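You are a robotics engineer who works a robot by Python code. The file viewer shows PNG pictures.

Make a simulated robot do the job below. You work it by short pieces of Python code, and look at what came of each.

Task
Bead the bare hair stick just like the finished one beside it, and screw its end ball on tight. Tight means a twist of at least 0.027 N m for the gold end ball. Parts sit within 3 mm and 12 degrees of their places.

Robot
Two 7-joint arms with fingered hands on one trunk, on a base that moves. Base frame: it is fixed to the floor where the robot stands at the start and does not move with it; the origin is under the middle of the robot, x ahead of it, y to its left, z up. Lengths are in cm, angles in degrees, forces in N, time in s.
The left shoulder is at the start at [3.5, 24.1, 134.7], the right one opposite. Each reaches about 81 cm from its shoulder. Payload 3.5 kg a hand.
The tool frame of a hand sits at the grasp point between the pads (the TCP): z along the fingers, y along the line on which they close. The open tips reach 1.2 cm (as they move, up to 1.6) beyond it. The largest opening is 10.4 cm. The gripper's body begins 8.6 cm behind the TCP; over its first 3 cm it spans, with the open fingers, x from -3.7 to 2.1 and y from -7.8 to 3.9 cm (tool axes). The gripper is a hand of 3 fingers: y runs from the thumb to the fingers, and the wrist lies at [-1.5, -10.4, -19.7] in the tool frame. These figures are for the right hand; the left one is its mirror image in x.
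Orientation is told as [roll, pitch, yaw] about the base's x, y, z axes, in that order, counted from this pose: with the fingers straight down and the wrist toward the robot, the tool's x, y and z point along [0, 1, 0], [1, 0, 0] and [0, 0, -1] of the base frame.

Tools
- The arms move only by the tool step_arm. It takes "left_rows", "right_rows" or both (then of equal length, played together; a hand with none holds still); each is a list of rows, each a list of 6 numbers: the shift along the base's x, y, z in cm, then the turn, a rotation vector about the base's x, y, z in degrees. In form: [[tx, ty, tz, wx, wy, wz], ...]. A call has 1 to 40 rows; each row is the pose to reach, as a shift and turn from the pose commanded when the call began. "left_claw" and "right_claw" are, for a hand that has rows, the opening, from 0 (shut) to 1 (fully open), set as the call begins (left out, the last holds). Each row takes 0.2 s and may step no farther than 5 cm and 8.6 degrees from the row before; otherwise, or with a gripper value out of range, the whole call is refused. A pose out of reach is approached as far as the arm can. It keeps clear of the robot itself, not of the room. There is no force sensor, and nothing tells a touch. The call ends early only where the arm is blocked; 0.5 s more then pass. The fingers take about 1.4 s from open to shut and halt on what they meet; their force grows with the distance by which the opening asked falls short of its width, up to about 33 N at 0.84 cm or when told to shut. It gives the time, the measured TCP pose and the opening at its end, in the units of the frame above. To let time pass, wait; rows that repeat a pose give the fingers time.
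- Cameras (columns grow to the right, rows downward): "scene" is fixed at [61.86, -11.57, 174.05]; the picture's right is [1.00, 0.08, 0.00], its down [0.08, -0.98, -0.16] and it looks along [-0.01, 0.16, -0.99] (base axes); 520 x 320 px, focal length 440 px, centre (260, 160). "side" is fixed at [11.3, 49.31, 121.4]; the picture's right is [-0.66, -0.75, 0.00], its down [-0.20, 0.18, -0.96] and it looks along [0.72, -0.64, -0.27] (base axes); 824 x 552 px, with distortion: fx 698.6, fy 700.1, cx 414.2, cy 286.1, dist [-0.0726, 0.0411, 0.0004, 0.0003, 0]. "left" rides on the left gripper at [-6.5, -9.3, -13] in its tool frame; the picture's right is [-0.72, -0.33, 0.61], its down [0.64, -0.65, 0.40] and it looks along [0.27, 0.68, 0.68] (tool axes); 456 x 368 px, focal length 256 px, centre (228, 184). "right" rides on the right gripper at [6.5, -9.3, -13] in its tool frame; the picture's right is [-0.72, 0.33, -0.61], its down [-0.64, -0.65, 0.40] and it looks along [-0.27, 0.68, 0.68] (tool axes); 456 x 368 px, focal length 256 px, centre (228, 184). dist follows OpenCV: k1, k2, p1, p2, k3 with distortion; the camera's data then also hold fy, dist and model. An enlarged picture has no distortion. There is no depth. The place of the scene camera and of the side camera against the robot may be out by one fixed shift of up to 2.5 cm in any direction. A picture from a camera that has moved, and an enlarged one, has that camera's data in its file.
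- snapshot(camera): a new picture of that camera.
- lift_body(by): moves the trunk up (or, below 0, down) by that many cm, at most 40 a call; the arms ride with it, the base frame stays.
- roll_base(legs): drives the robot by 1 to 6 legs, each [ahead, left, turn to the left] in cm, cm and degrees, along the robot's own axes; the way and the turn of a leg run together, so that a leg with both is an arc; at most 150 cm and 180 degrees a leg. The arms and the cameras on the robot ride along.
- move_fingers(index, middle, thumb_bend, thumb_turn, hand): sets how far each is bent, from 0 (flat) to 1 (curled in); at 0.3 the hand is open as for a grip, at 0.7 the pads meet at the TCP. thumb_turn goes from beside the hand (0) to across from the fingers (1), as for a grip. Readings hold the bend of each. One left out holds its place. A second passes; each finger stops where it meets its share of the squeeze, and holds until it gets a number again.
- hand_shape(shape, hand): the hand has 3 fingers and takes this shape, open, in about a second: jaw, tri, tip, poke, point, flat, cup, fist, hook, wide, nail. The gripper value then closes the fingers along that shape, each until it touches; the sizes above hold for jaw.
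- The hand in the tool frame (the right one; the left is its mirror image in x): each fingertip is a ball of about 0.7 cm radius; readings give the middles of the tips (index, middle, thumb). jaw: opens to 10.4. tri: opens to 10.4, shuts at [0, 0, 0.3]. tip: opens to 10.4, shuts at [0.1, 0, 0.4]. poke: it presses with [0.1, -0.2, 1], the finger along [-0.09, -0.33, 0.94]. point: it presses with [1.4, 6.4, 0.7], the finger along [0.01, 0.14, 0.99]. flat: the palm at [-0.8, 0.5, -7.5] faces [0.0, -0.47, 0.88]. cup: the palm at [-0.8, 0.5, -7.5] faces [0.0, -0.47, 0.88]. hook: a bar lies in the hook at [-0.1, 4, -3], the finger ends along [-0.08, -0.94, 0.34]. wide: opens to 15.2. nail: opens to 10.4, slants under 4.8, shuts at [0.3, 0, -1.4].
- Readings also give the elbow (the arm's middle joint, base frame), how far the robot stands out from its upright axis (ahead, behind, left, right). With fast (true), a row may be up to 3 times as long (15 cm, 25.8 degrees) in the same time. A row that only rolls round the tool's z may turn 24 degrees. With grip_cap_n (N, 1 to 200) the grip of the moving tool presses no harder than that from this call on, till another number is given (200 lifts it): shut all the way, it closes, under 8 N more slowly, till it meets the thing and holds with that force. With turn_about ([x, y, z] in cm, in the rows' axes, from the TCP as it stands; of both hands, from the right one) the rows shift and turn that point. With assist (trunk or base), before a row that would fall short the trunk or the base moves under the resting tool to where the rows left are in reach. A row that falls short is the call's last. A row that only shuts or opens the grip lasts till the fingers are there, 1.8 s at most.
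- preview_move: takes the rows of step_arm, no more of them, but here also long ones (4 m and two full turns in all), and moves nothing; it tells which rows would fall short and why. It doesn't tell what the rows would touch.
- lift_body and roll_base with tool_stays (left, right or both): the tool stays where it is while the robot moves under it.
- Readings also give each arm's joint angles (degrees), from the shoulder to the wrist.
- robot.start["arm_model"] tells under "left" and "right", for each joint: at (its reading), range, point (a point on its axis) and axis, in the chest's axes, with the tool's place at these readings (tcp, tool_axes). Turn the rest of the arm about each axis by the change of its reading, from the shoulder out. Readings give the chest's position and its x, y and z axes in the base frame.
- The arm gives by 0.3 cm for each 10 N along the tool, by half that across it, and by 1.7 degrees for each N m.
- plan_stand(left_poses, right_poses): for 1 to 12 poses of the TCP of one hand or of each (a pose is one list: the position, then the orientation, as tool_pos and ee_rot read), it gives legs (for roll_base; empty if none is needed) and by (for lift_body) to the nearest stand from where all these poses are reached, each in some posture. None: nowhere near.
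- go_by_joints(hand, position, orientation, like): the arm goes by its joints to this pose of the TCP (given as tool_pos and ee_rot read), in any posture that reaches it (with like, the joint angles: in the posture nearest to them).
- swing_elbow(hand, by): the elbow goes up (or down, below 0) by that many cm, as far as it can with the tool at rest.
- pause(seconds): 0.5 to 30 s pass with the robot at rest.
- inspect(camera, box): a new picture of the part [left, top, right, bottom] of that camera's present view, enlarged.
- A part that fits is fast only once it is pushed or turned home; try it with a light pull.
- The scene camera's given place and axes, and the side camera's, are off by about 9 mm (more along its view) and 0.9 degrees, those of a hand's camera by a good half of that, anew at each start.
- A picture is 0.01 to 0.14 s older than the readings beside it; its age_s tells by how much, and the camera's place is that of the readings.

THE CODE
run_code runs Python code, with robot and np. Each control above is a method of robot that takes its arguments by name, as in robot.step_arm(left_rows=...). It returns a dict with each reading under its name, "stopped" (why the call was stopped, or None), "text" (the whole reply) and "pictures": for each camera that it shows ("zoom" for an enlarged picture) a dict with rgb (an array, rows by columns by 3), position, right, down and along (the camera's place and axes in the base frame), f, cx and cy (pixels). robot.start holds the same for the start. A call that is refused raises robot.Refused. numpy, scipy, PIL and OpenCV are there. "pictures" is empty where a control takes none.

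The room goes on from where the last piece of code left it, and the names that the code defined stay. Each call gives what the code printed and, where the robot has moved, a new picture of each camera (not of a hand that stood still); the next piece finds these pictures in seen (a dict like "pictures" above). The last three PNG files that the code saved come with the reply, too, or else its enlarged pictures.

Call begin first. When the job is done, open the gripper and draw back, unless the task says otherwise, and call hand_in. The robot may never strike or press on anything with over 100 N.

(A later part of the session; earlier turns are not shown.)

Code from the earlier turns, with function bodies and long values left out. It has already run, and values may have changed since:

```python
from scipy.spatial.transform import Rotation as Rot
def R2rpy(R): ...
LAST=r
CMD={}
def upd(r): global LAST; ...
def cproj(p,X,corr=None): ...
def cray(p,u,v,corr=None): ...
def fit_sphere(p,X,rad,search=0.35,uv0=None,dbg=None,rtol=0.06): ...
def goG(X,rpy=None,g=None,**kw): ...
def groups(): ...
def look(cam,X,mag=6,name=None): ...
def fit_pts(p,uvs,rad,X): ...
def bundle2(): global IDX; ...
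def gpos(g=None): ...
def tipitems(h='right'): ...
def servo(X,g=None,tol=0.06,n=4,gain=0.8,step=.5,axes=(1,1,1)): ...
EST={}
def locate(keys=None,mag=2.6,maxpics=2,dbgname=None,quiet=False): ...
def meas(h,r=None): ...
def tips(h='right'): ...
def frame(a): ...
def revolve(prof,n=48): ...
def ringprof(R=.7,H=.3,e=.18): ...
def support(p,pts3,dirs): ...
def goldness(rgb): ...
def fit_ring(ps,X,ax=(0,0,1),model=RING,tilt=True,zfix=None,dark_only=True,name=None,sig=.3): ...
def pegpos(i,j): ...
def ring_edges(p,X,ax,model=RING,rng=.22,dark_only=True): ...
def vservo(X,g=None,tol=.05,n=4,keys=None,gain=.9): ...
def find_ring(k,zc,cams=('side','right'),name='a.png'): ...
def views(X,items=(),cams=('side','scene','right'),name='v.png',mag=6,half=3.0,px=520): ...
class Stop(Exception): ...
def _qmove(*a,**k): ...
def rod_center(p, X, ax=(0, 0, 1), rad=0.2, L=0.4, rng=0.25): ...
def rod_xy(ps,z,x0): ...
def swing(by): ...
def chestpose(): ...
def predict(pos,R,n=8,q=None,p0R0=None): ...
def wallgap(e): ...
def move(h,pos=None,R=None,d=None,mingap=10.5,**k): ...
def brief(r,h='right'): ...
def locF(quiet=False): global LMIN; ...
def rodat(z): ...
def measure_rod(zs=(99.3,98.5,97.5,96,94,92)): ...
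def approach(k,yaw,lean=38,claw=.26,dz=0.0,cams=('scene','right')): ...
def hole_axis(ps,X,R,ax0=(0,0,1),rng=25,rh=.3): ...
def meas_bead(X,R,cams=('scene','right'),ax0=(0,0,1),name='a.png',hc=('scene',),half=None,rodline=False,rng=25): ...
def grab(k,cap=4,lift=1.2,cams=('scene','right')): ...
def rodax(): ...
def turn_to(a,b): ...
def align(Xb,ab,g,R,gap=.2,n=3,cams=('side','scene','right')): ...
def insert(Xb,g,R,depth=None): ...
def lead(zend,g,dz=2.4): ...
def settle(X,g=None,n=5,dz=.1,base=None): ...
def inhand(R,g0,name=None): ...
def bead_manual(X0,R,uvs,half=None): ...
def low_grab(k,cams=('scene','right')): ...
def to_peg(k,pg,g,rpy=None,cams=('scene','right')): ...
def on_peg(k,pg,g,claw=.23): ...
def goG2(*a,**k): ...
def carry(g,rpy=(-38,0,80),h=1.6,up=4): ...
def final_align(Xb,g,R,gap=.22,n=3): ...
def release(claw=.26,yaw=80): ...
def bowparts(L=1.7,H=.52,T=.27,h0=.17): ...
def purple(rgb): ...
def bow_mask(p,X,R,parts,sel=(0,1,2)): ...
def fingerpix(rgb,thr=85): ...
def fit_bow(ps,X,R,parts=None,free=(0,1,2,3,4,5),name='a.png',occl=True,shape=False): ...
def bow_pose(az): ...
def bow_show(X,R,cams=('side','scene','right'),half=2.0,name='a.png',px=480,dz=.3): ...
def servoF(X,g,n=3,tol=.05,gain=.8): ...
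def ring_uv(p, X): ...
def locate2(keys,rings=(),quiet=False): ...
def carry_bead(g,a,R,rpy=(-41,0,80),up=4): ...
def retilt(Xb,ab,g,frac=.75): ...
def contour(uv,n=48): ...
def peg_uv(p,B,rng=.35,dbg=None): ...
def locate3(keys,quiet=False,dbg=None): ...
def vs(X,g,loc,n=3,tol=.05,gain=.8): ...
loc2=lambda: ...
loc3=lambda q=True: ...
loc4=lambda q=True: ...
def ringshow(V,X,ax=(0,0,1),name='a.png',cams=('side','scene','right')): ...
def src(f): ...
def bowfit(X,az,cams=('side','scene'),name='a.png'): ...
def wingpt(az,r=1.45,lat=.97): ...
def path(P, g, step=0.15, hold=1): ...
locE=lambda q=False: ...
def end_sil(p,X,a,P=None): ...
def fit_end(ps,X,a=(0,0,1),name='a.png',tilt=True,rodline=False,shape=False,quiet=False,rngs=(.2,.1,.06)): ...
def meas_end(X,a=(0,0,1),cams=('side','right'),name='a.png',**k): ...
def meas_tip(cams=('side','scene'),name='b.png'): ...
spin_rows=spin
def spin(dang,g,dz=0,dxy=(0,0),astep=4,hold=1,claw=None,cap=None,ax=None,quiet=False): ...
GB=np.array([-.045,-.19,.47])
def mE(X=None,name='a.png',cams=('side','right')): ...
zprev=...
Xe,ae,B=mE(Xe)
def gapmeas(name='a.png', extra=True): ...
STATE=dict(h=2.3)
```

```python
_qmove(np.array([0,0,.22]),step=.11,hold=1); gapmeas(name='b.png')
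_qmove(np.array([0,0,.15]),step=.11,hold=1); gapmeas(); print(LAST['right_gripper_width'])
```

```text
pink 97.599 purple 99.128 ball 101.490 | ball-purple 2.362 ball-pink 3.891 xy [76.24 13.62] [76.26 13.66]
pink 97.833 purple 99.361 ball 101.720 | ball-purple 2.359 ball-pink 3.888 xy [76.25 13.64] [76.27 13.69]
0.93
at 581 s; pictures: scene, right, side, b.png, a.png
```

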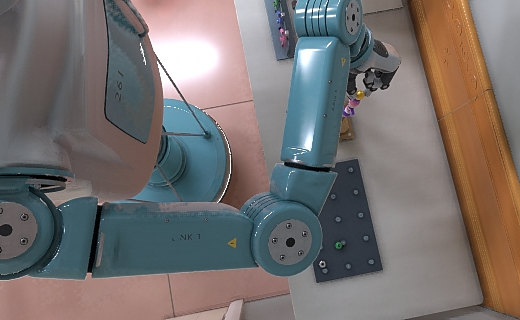

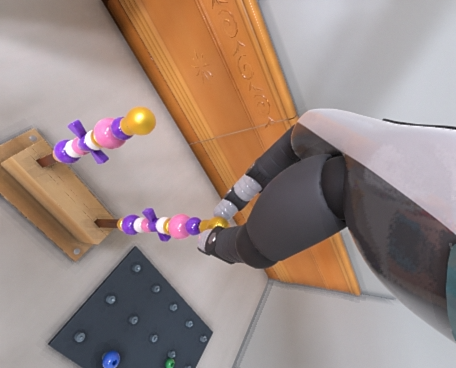

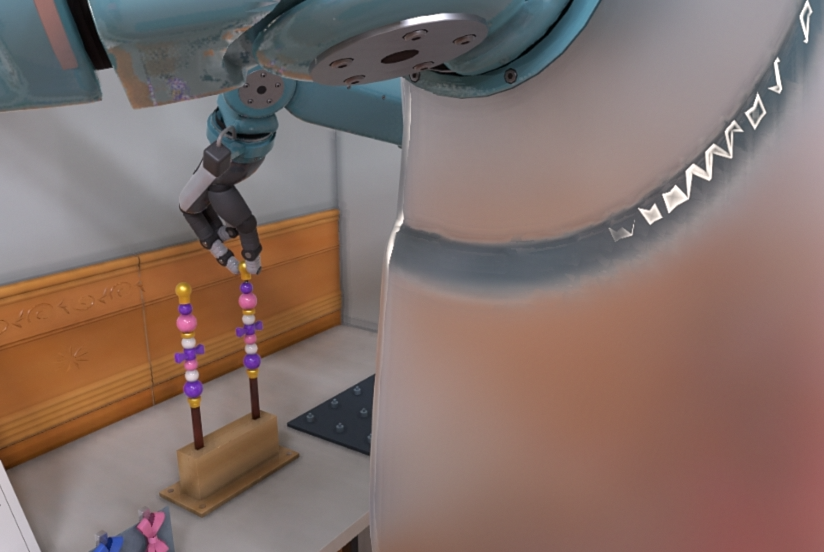

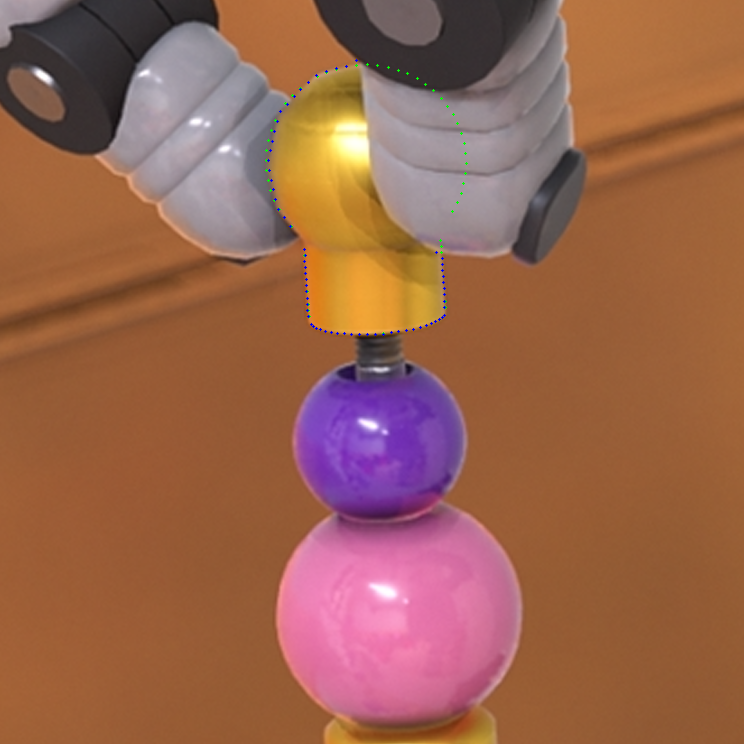

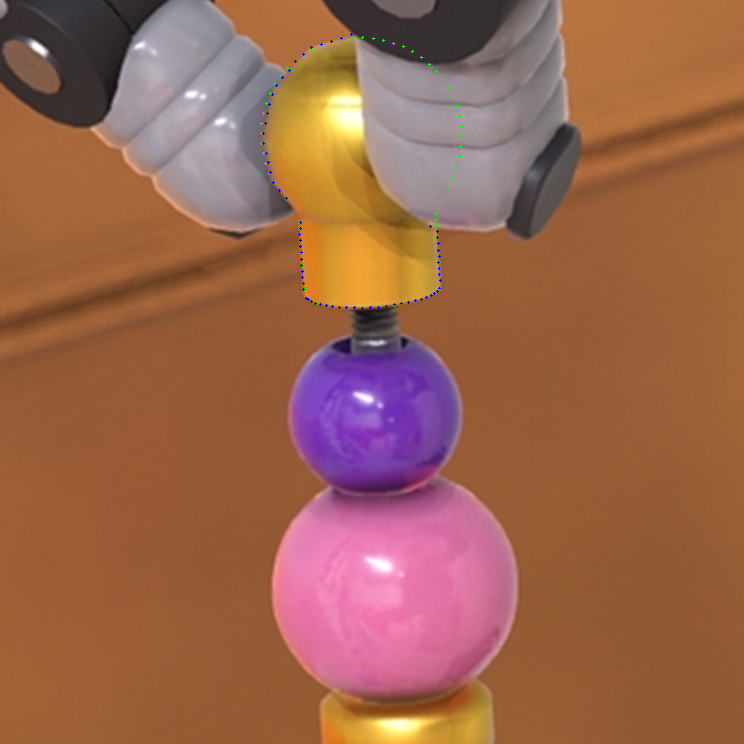

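```python
_qmove(np.array([0,0,-.27]),step=.14,hold=1); gapmeas(name=None)
move('right',d=(0,0,0),claw=.27,hold=2,quiet=True)
Xe,_,_=gapmeas(name='b.png')
LEAN=16
c=CMD['right'][0]+CMD['right'][1]@GB; y0=R2rpy(CMD['right'][1])[2]
goG(c,(-LEAN,0,y0),g=GB,hold=0,quiet=True)
spin(75-y0,GB,astep=6,ax=(0,0,1)); 
Xe,ae,B=mE(np.r_[rodat(101.47)])
```

```text
pink 97.596 purple 99.118 ball 101.488 | ball-purple 2.370 ball-pink 3.892 xy [76.24 13.63] [76.26 13.67]
pink 97.590 purple 99.107 ball 101.483 | ball-purple 2.376 ball-pink 3.893 xy [76.23 13.61] [76.25 13.65]
err [ 0.06 -0.1   0.05] 0.4 t 587.1 right [76.16, 13.88, 102.04] [-15.8, 0.2, 75.3] w 2.59 q [76, 32, -77, 106, 58, -61, 2] gap 13
ball [ 76.328  13.557 101.45 ] tilt [-0.5 -0.4] mouth off [ 0.062 -0.121] dz tip -0.320 g [-0.16 -0.24  0.51] cmd c [ 76.22  13.75 101.55] w 2.59
at 587 s; pictures: scene, right, side, b.png, a.png
```

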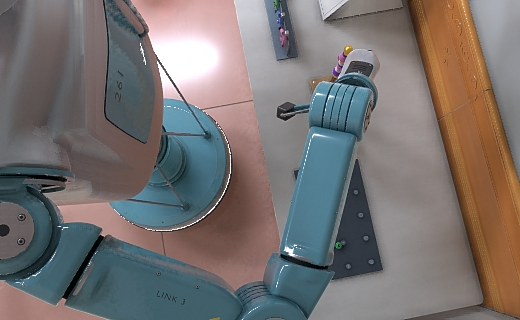

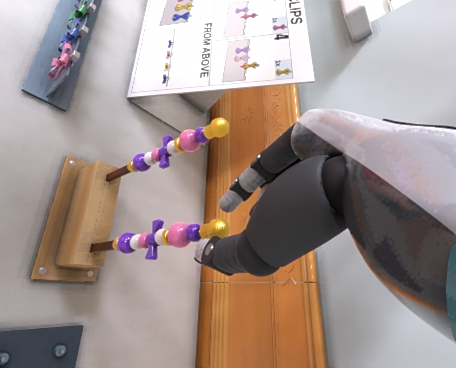

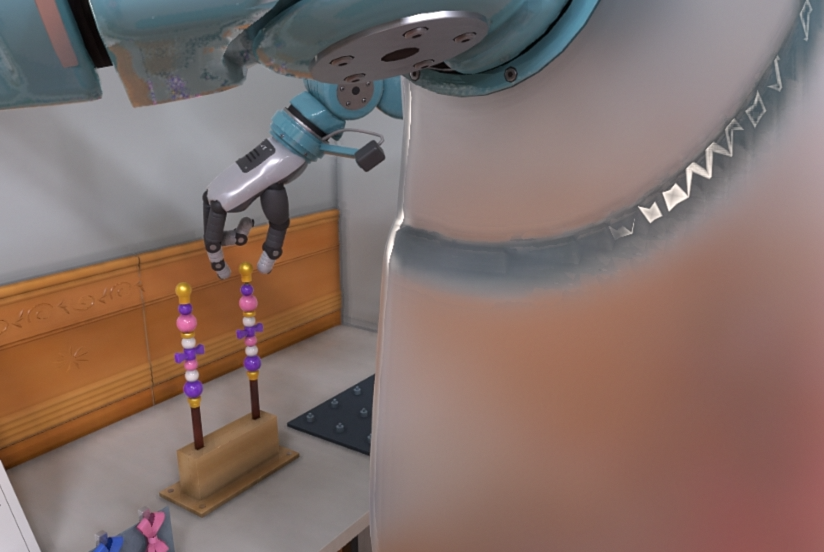

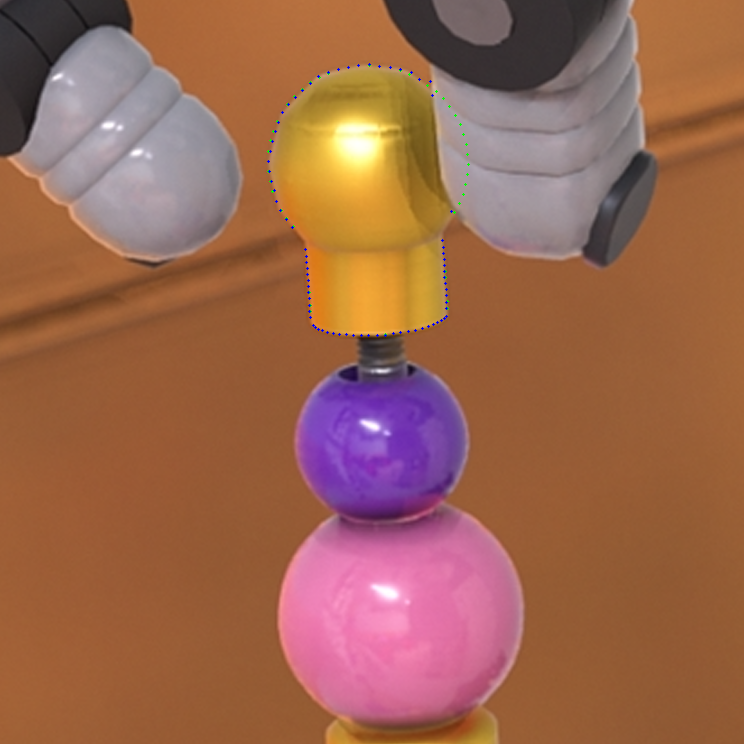

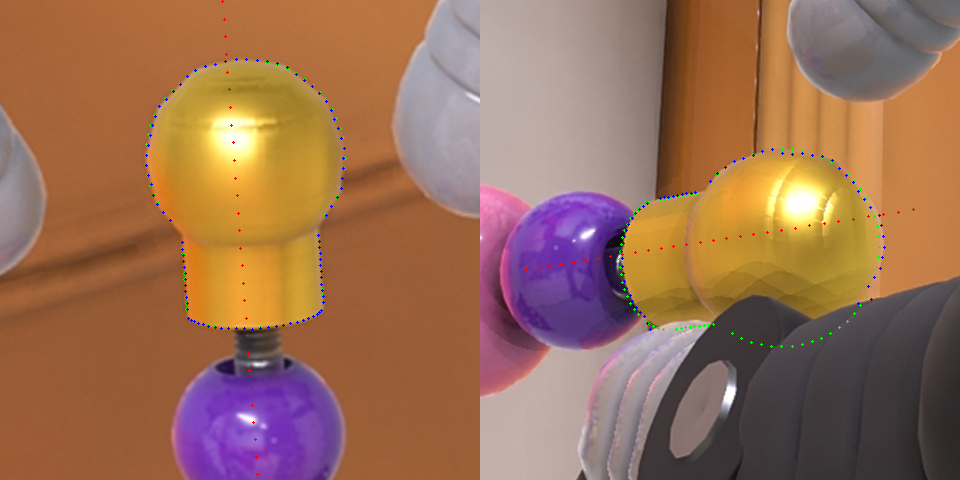

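```python
src(swing)
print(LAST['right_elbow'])
swing(-10)
def gapalong(dang,g):
    rows,p,Rr=spin_rows(dang,g,astep=15,hold=0,ax=(0,0,1)); p0,R0=CMD['right']; q=None; pr=(p0,R0); out=[]
    for r in rows:
        P=p0+np.array(r[:3]); R_=Rot.from_rotvec(r[3:],degrees=True).as_matrix()@R0
        q,er,e=predict(P,R_,2,q=q,p0R0=pr)[-1]; pr=(P,R_); out.append((wallgap(e),er,q[5]))
    return np.array(out)
print(gapalong(59,GB).round(1))
```

```text
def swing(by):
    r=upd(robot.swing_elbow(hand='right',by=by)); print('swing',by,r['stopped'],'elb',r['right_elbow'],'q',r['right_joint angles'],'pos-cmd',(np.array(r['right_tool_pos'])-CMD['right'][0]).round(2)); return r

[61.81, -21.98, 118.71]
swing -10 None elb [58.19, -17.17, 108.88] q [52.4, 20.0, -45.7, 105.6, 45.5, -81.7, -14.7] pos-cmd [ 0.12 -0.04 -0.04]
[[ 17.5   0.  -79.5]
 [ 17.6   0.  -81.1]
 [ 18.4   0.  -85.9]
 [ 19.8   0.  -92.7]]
at 588 s; pictures: scene, side
```

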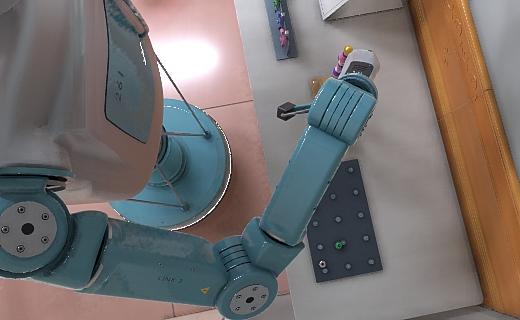

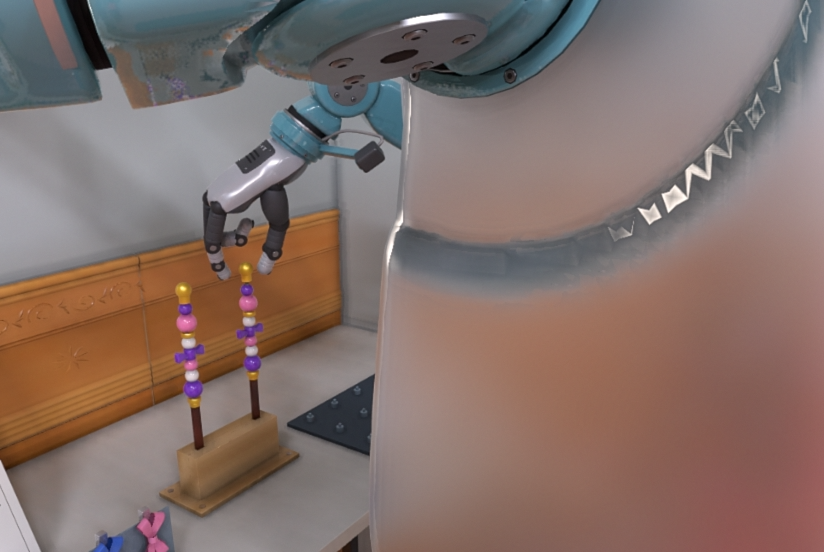

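```python
LOG=[]; YH,YL=134,16
def yaw(): return R2rpy(CMD['right'][1])[2]
def windback():
    if yaw()<65: spin(70-yaw(),GB,astep=7,ax=(0,0,1),hold=0,quiet=True)
    ez=LAST['right_elbow'][2]
    if ez>109.5: r=upd(robot.swing_elbow(hand='right',by=float(108-ez))); assert not r['stopped'],r['stopped']
    ga=gapalong(YH-yaw(),GB); assert ga[:,0].min()>13 and ga[:,1].max()<.2,ga
    spin(YH-yaw(),GB,astep=7,ax=(0,0,1),hold=0,quiet=True)
def stroke(zball,cap=4,feed=-.03,name=None,astep=5,dang=None):
    windback()
    goG(np.array([76.24,13.75,zball+.17]),(-LEAN,0,YH),g=GB,hold=1,quiet=True)
    move('right',d=(0,0,0),claw=0,cap=cap,hold=2,quiet=True); w0=LAST['right_gripper_width']
    spin(dang or YL-YH,GB,dz=feed,astep=astep,ax=(0,0,1),quiet=True); w1=LAST['right_gripper_width']
    if name: views(rodat(99.9),[],cams=('side','right'),half=2.6,px=480,name=name)
    move('right',d=(0,0,0),claw=.27,hold=2,quiet=True)
    print('t',LAST['t'],'w',w0,w1,'gap %.0f'%wallgap(LAST['right_elbow']),end=' ')
    Xe,Xs_,Xp=gapmeas(name='a.png'); LOG.append(Xe[2]-Xp[2]); return Xe[2]-Xp[2]+97.58
z=101.47
z=stroke(z,name='b.png')
z=stroke(z,name='c.png')
```

```text
err [ 0.11 -0.05 -0.31] 0.2 t 593.3 right [76.09, 13.72, 101.77] [-16.2, 0.0, 134.0] w 0.86 q [63, 17, -46, 77, 86, -92, -84] gap 19
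t 600.3 w 0.86 1.09 gap 23 pink 97.573 purple 99.096 ball 101.439 | ball-purple 2.343 ball-pink 3.866 xy [76.26 13.67] [76.28 13.71]
t 616.4 w 1.06 0.99 gap 23 pink 97.559 purple 99.082 ball 101.403 | ball-purple 2.321 ball-pink 3.844 xy [76.24 13.63] [76.26 13.67]
at 616 s; pictures: scene, right, side, b.png, c.png, a.png
```

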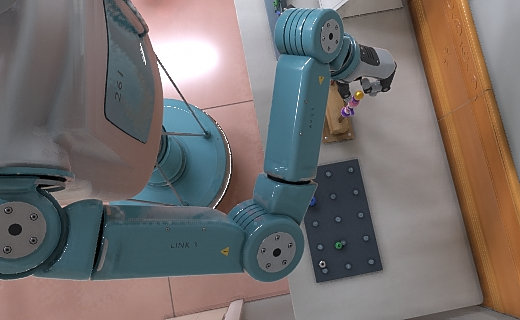

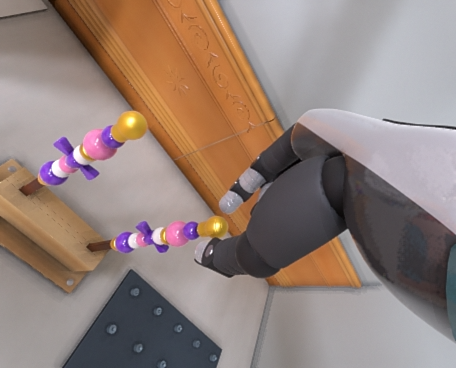

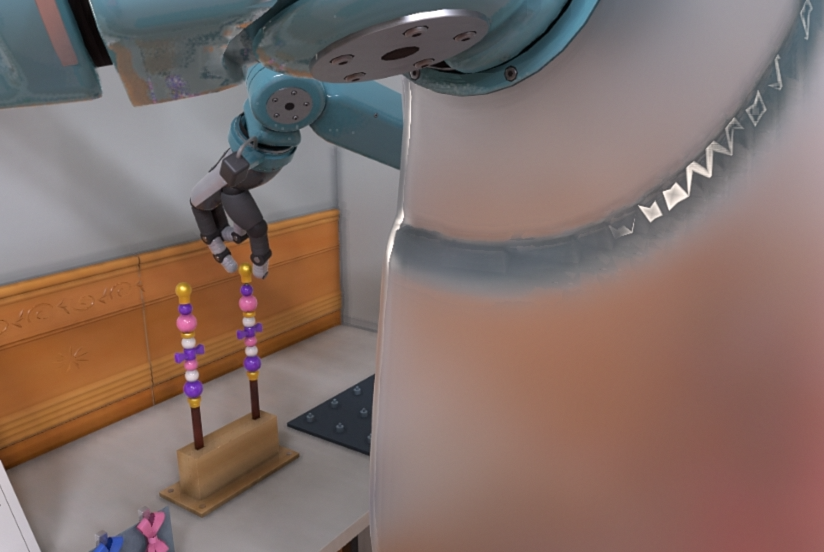

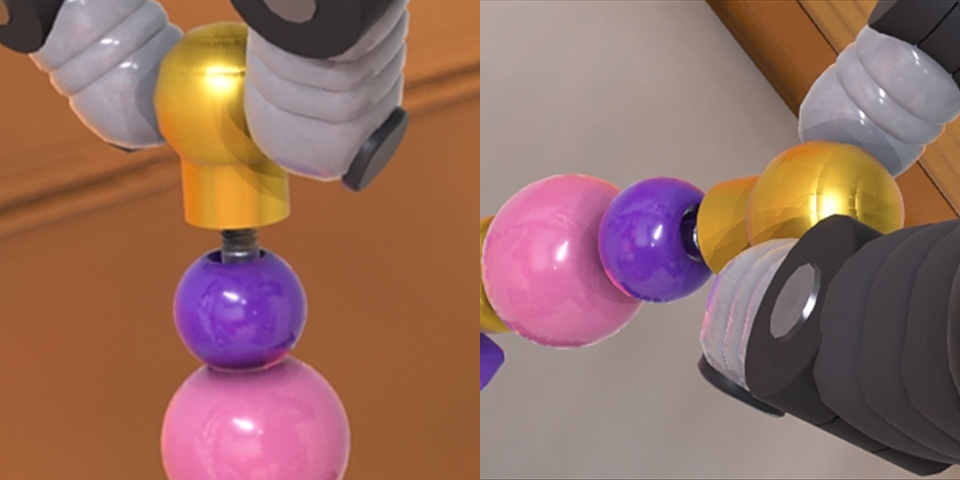

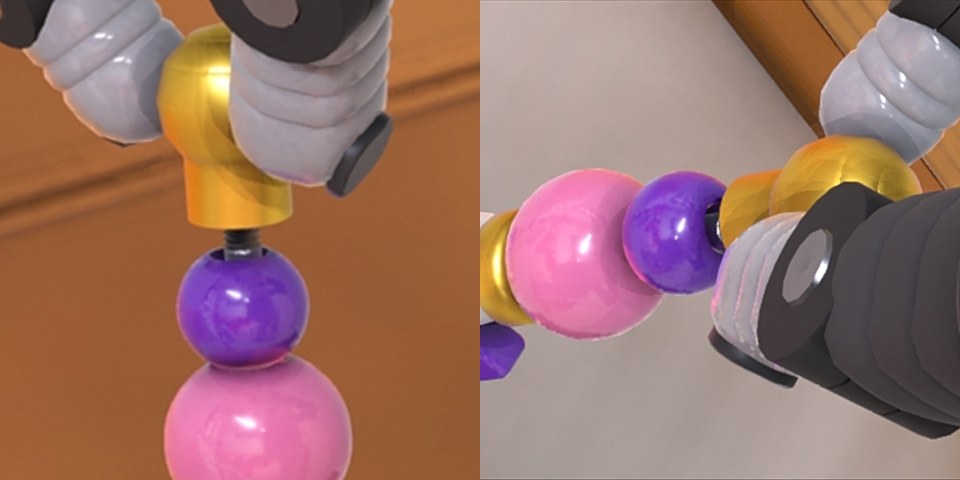

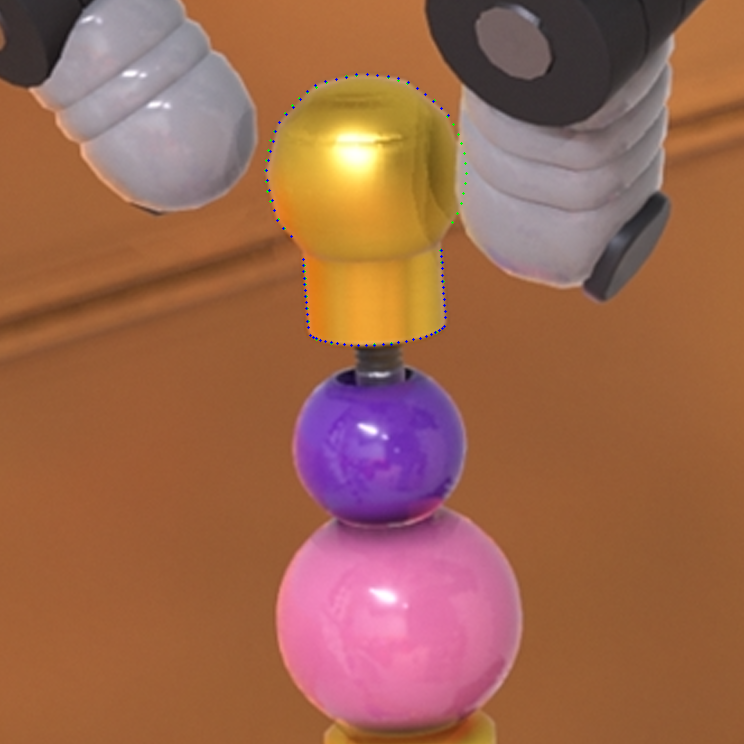

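```python
CC=np.array([76.24,13.75]); DZ=[.17]
def stroke(zball,cap=4,feed=-.03,name=None,astep=5,dang=None,fix=True):
    windback()
    goG(np.r_[CC,zball+DZ[0]],(-LEAN,0,YH),g=GB,hold=1,quiet=True)
    locF(True); Xe,ae,g=meas_end(np.r_[76.28,13.63,zball],rodax(),cams=('side','right'),name=None,quiet=True,tilt=False)
    e=Xe-gpos(GB); print('off',e.round(2),'ball',Xe.round(2),end=' ')
    move('right',d=(0,0,0),claw=0,cap=cap,hold=2,quiet=True); w0=LAST['right_gripper_width']
    spin(dang or YL-YH,GB,dz=feed,astep=astep,ax=(0,0,1),quiet=True); w1=LAST['right_gripper_width']
    if name: views(rodat(99.9),[],cams=('side','right'),half=2.6,px=480,name=name)
    move('right',d=(0,0,0),claw=.27,hold=2,quiet=True)
    print('t',LAST['t'],'w',w0,w1,'gap %.0f'%wallgap(LAST['right_elbow']),end='\n   ')
    Xe,Xs_,Xp=gapmeas(name='a.png'); LOG.append(Xe[2]-Xp[2]); return Xe[2]-Xp[2]+97.58
for i in range(4): z=stroke(z,name='b.png' if i==2 else 'c.png' if i==3 else None)
```

```text
locate: nothing
off [-0.09 -0.03 -0.14] ball [ 76.21  13.65 101.41] t 631.3 w 1.02 0.77 gap 23
   pink 97.579 purple 99.103 ball 101.399 | ball-purple 2.297 ball-pink 3.821 xy [76.16 13.48] [76.19 13.53]
locate: nothing
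off [-0.03 -0.16 -0.05] ball [ 76.21  13.49 101.41] t 646.5 w 1.37 1.51 gap 23
   pink 97.564 purple 99.078 ball 101.365 | ball-purple 2.287 ball-pink 3.801 xy [76.23 13.61] [76.24 13.64]
err [ 0.01 -0.25 -0.2 ] 0.4 t 652.6 right [75.99, 13.52, 101.79] [-16.0, 0.2, 134.3] w 2.8 q [63, 17, -46, 77, 86, -92, -84] gap 20
locate: nothing
off [-0.    0.1  -0.05] ball [ 76.25  13.6  101.3 ] err [ 0.02 -0.26 -0.19] 0.4 t 654.2 right [76.0, 13.51, 101.8] [-16.0, 0.2, 134.3] w 1.02 q [63, 17, -46, 77, 86, -92, -84] gap 20
err [-0.01 -0.26 -0.18] 0.2 t 661.4 right [76.37, 13.71, 101.78] [-16.0, -0.1, 16.2] w 2.55 q [64, 11, -65, 101, 20, -106, 50] gap 23
t 661.4 w 1.02 1.08 gap 23
   pink 97.596 purple 99.123 ball 101.378 | ball-purple 2.254 ball-pink 3.781 xy [76.2  13.55] [76.22 13.59]
off [ 0.06 -0.   -0.03] ball [ 76.34  13.48 101.31] t 676.2 w 1.12 1.15 gap 23
   pink 97.587 purple 99.117 ball 101.340 | ball-purple 2.224 ball-pink 3.753 xy [76.2  13.56] [76.22 13.59]
at 676 s; pictures: scene, side, b.png, c.png, a.png
```

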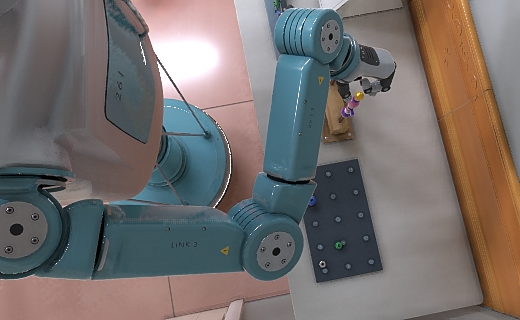

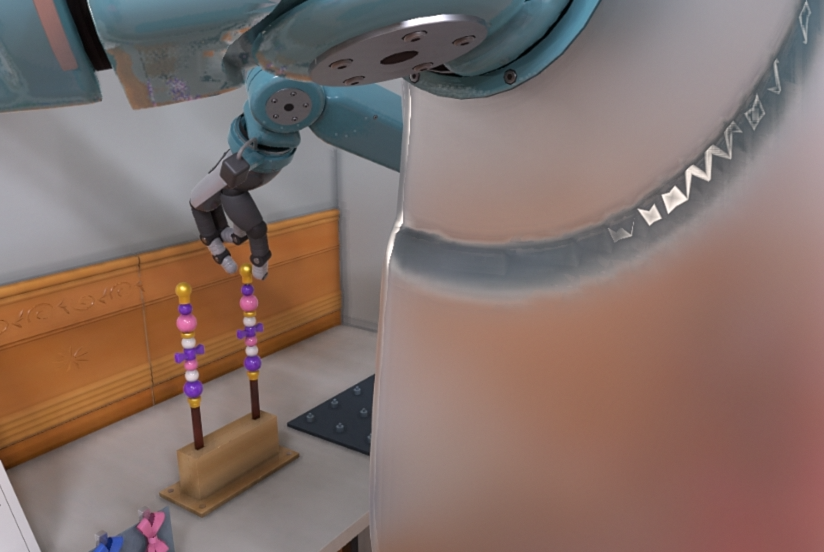

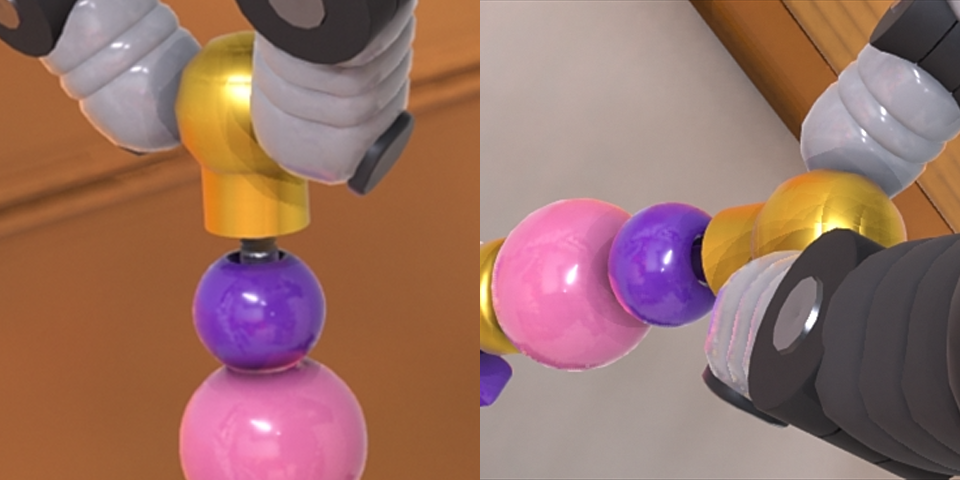

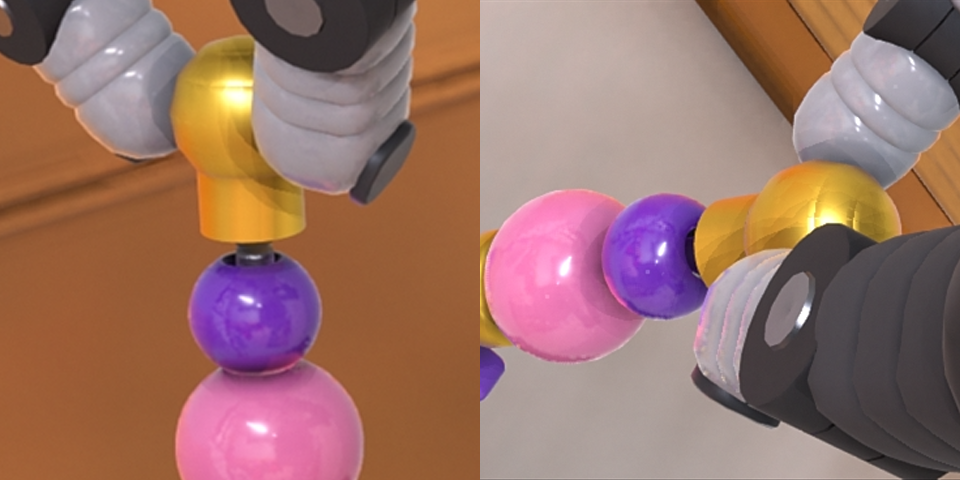

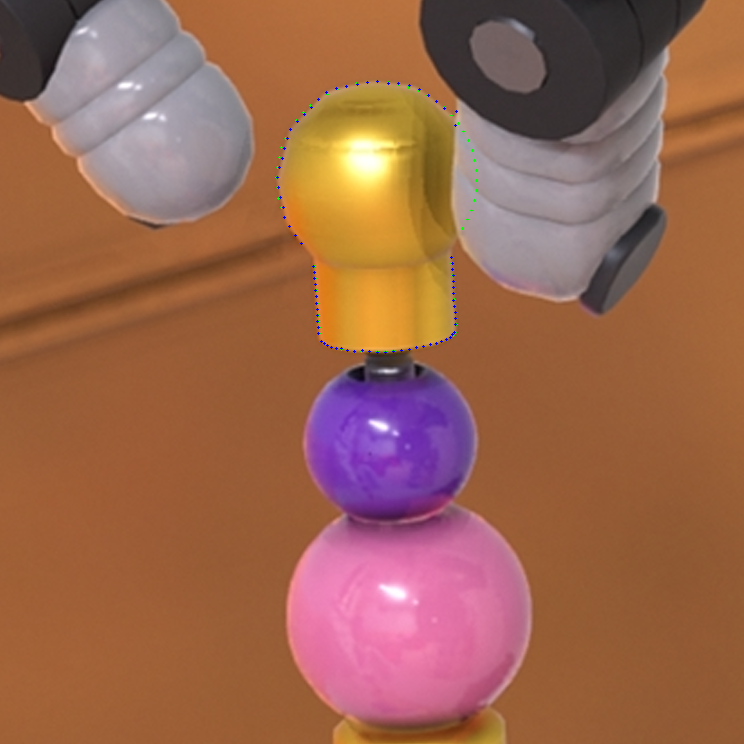

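```python
CC=np.array([76.24,13.73])
for i in range(6):
    z=stroke(z,name='b.png')
    if LOG[-3]-LOG[-1]<.025: break
print(np.round(LOG,3))
```

```text
locate: nothing
off [-0.01  0.13 -0.13] ball [ 76.13  13.6  101.26] err [-0.1  -0.29 -0.14] 0.2 t 683.9 right [75.88, 13.46, 101.8] [-16.1, -0.1, 133.9] w 0.99 q [63, 17, -46, 77, 86, -91, -84] gap 19
t 691.0 w 0.99 1.01 gap 23
   pink 97.606 purple 99.125 ball 101.338 | ball-purple 2.213 ball-pink 3.733 xy [76.23 13.6 ] [76.24 13.63]
off [ 0.14 -0.13  0.06] ball [ 76.39  13.52 101.28] t 705.9 w 1.14 1.25 gap 23
   pink 97.570 purple 99.091 ball 101.282 | ball-purple 2.191 ball-pink 3.712 xy [76.22 13.59] [76.23 13.62]
locate: nothing
off [-0.05  0.05 -0.08] ball [ 76.26  13.67 101.29] t 720.6 w 0.98 1.09 gap 23
   pink 97.572 purple 99.089 ball 101.262 | ball-purple 2.172 ball-pink 3.690 xy [76.27 13.68] [76.29 13.72]
locate: nothing
off [ 0.09  0.13 -0.07] ball [ 76.39  13.66 101.24] t 735.2 w 1.37 1.46 gap 23
   pink 97.612 purple 99.125 ball 101.277 | ball-purple 2.153 ball-pink 3.665 xy [76.19 13.54] [76.22 13.59]
off [ 0.06 -0.06 -0.07] ball [ 76.37  13.45 101.21] t 750.1 w 1.18 1.06 gap 23
   pink 97.598 purple 99.108 ball 101.238 | ball-purple 2.130 ball-pink 3.640 xy [76.27 13.69] [76.29 13.73]
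locate: nothing
off [ 0.21 -0.03 -0.04] ball [ 76.47  13.59 101.18] t 764.1 w 0.65 0.36 gap 23
   pink 97.562 purple 99.088 ball 101.192 | ball-purple 2.104 ball-pink 3.629 xy [76.24 13.62] [76.25 13.64]
[3.866 3.844 3.821 3.801 3.781 3.753 3.733 3.712 3.69  3.665 3.64  3.629]
at 764 s; pictures: scene, side, b.png, a.png
```

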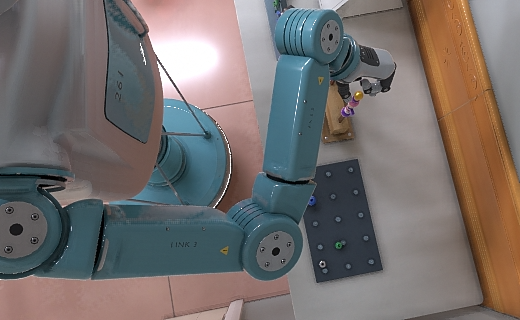

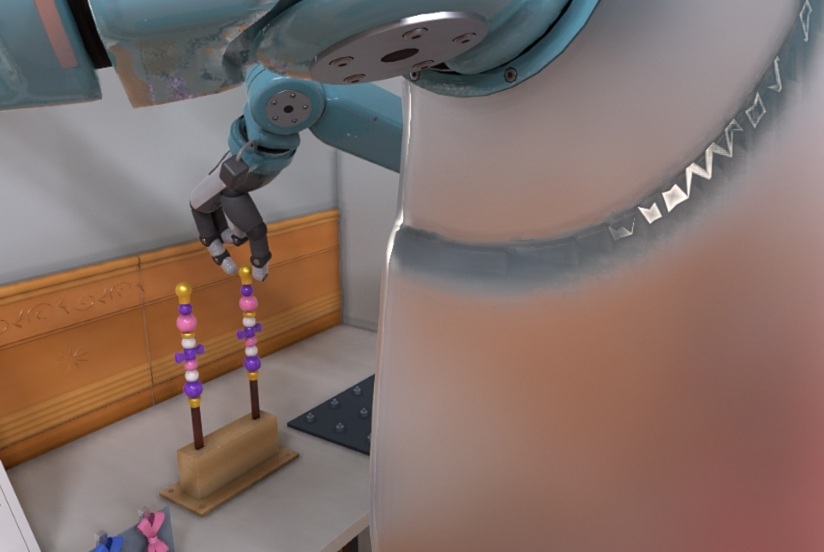

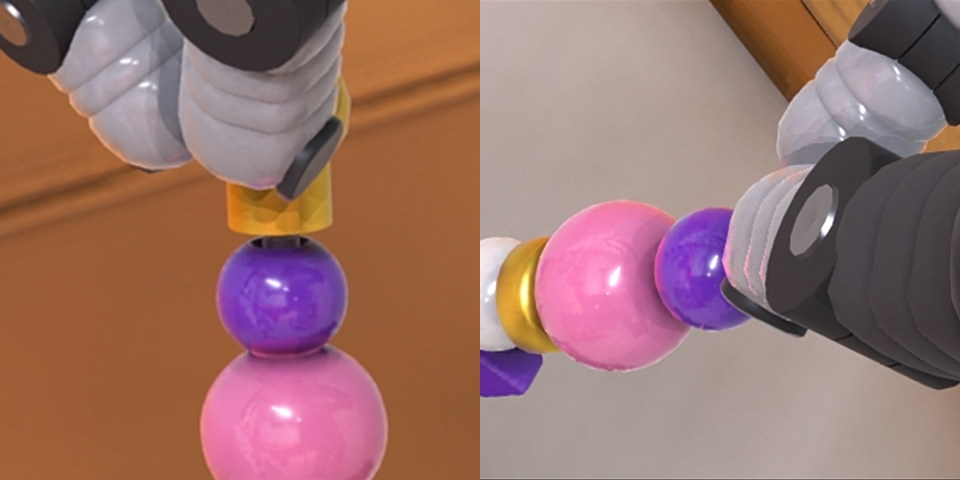

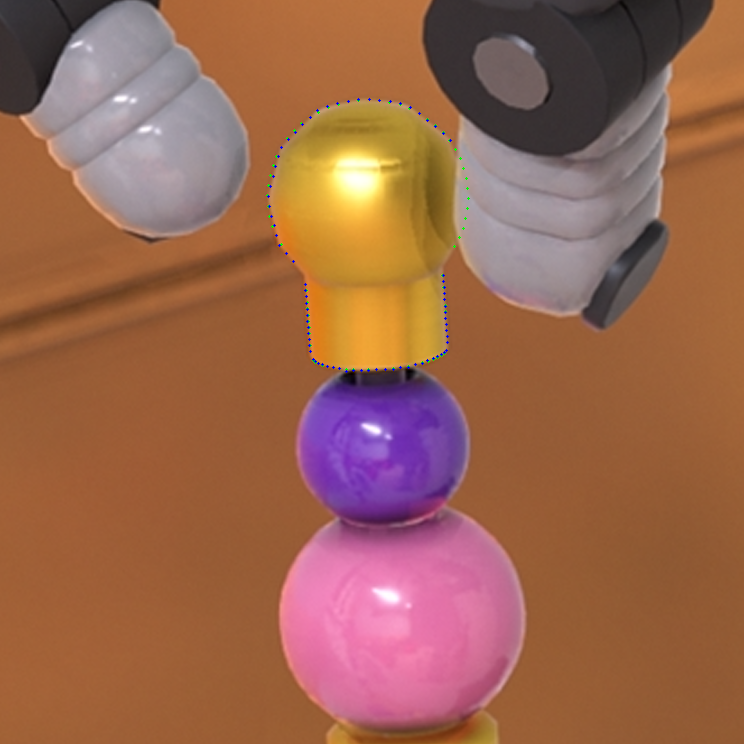

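```python
def ballg(zball,name=None):
    EST.pop('t',None)
    Xe,ae,g=meas_end(np.r_[76.28,13.6,zball],rodax(),cams=('side','right'),name=name,quiet=True,tilt=False,rngs=(.3,.2,.1,.06))
    return Xe,g
def grip(zball,cap,name=None):
    for tr in range(3):
        for i in range(2):
            Xe,g=ballg(zball); e=CMD['right'][1]@(g-GB)
            if np.linalg.norm(e[:2])<.1: break
            _qmove(np.r_[e[:2]*.7,0],hold=1)
        print('off',(g-GB).round(2),end=' ')
        move('right',d=(0,0,0),claw=0,cap=cap,hold=3,quiet=True); T=np.array(LAST['right_fingertips']); w=LAST['right_gripper_width']
        Xe,g2=ballg(zball,name); mid=(T[0]+T[2])/2
        print('w',w,'tips',T[0],T[2],'ball-mid',(g2-mid).round(2))
        if w>.85: return w
        move('right',d=(0,0,0),claw=.27,hold=2,quiet=True)
    raise Stop('no centred grip')
def stroke(zball,cap=4,feed=-.02,name=None,astep=5,dang=None,name0=None):
    windback()
    goG(np.r_[CC,zball+DZ[0]],(-LEAN,0,YH),g=GB,hold=1,quiet=True)
    w0=grip(zball,cap,name0)
    spin(dang or YL-YH,GB,dz=feed,astep=astep,ax=(0,0,1),quiet=True); w1=LAST['right_gripper_width']; T=np.array(LAST['right_fingertips'])
    if name: views(rodat(99.9),[],cams=('side','right'),half=2.6,px=480,name=name)
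    move('right',d=(0,0,0),claw=.27,hold=2,quiet=True)
    print('   t',LAST['t'],'w',w0,w1,T[0],T[2],'gap %.0f'%wallgap(LAST['right_elbow']),end='\n   ')
    Xe,Xs_,Xp=gapmeas(name='a.png'); LOG.append(Xe[2]-Xp[2]); return Xe[2]-Xp[2]+97.58
z=stroke(z,name='b.png')
z=stroke(z,name='c.png')
```

```text
off [-0.07  0.05  0.01] w 0.78 tips [-0.03  1.18  0.56] [-0.03 -1.4   0.27] ball-mid [-0.2   0.08  0.11]
off [ 0.14 -0.01 -0.02] err [ 0.04 -0.3  -0.18] 0.3 t 776.6 right [75.96, 13.55, 101.64] [-16.2, 0.1, 134.2] w 1.05 q [63, 16, -45, 77, 85, -92, -84] gap 19
w 1.05 tips [0.19 1.13 0.34] [-0.07 -1.46  0.3 ] ball-mid [-0.18 -0.02  0.22]
   t 783.2 w 1.05 0.44 [0.24 0.43 0.32] [ 0.12 -0.86  0.2 ] gap 23
   pink 97.567 purple 99.086 ball 101.195 | ball-purple 2.109 ball-pink 3.629 xy [76.22 13.59] [76.22 13.6 ]
off [ 0.07 -0.    0.13] w 1.04 tips [-0.04  1.13  0.3 ] [ 0.04 -1.39  0.31] ball-mid [-0.05  0.    0.35]
   t 797.9 w 1.04 0.75 [0.28 0.69 0.29] [ 0.16 -0.92  0.18] gap 23
   pink 97.560 purple 99.094 ball 101.189 | ball-purple 2.095 ball-pink 3.628 xy [76.23 13.62] [76.24 13.63]
at 798 s; pictures: scene, side, b.png, c.png, a.png
```

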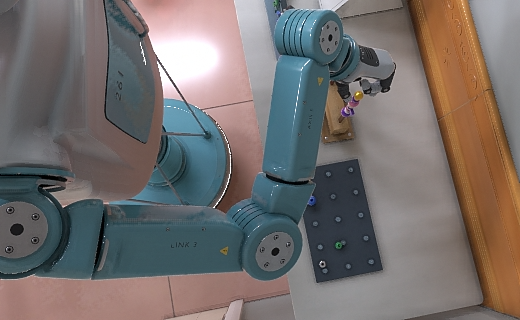

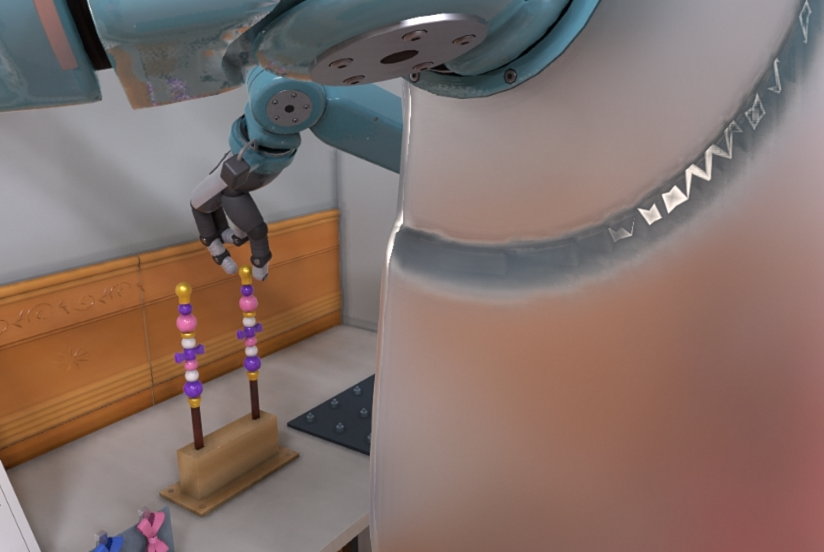

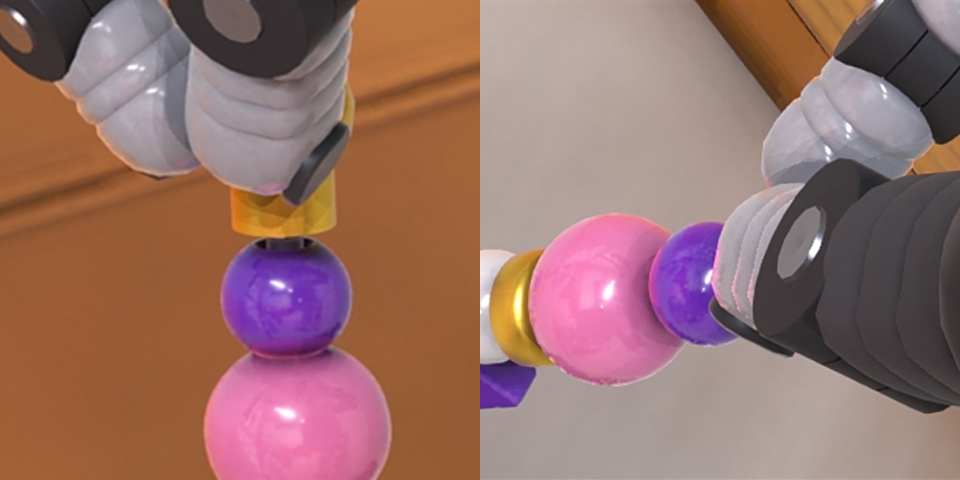

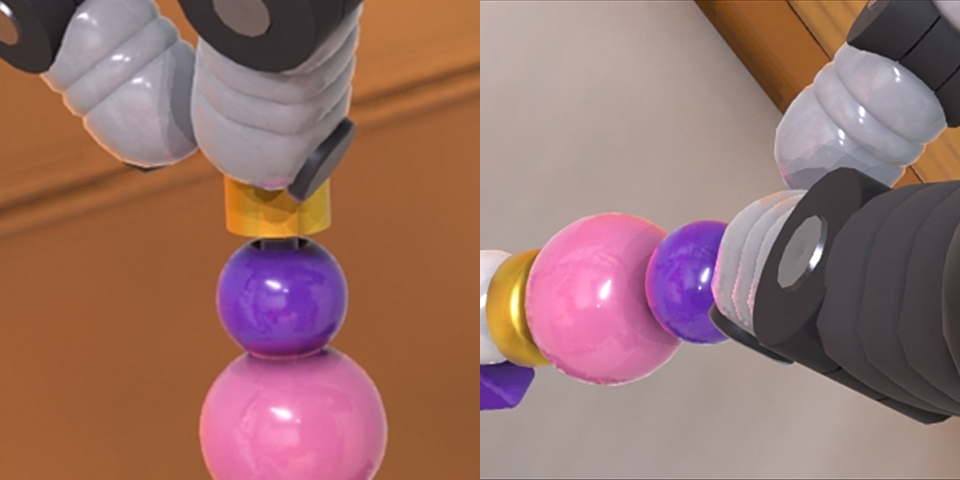

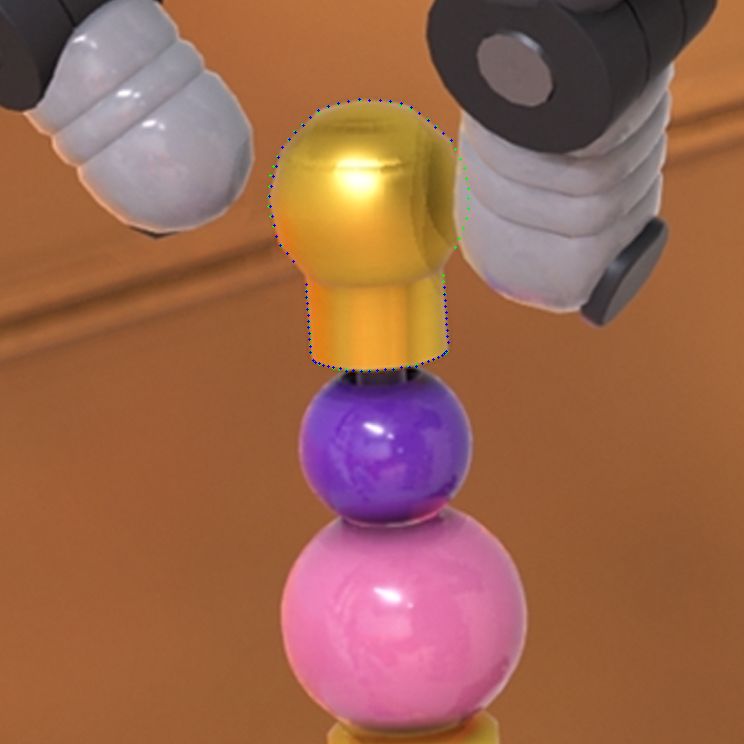

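```python
spin(55-yaw(),GB,astep=7,ax=(0,0,1),hold=0,quiet=True)
ez=LAST['right_elbow'][2]
if ez>109.5: swing(float(108-ez))
move('right',d=(0,0,4),step=1,hold=1); locF()
V=views(np.array([76.18,13.65,86.5]),[],half=3,px=450,name='a.png',cams=('side','right','scene'))
V=views(np.array([74.15,21.8,86.5]),[],half=3,px=450,name='b.png',cams=('side','right','scene'))
XB,RB,_=bowfit(rodat(94.3),102,cams=('side','right'),name='c.png')
```

```text
swing -4.730000000000004 None elb [57.94, -15.61, 107.92] q [52.0, 16.9, -49.0, 108.4, 29.6, -88.4, 6.8] pos-cmd [-0.02 -0.2  -0.11]
err [ 0.04 -0.08 -0.14] 0.2 t 801.7 right [76.25, 13.9, 105.66] [-16.1, -0.1, 55.1] w 2.98 q [56, 16, -47, 109, 33, -94, 7] gap 20
locate ['Fball', 'Fpink'] d [ 0.09 -0.   -0.13 -0.01 -0.09 -0.01] rms 0.006 est-cmd [ 0.13 -0.09 -0.27]
bow [76.274 13.69  94.285] wings [-0.264  0.965  0.   ] az 105.3 hole [0. 0. 1.] cost 13.81
at 802 s; pictures: scene, right, side, a.png, b.png, c.png
```

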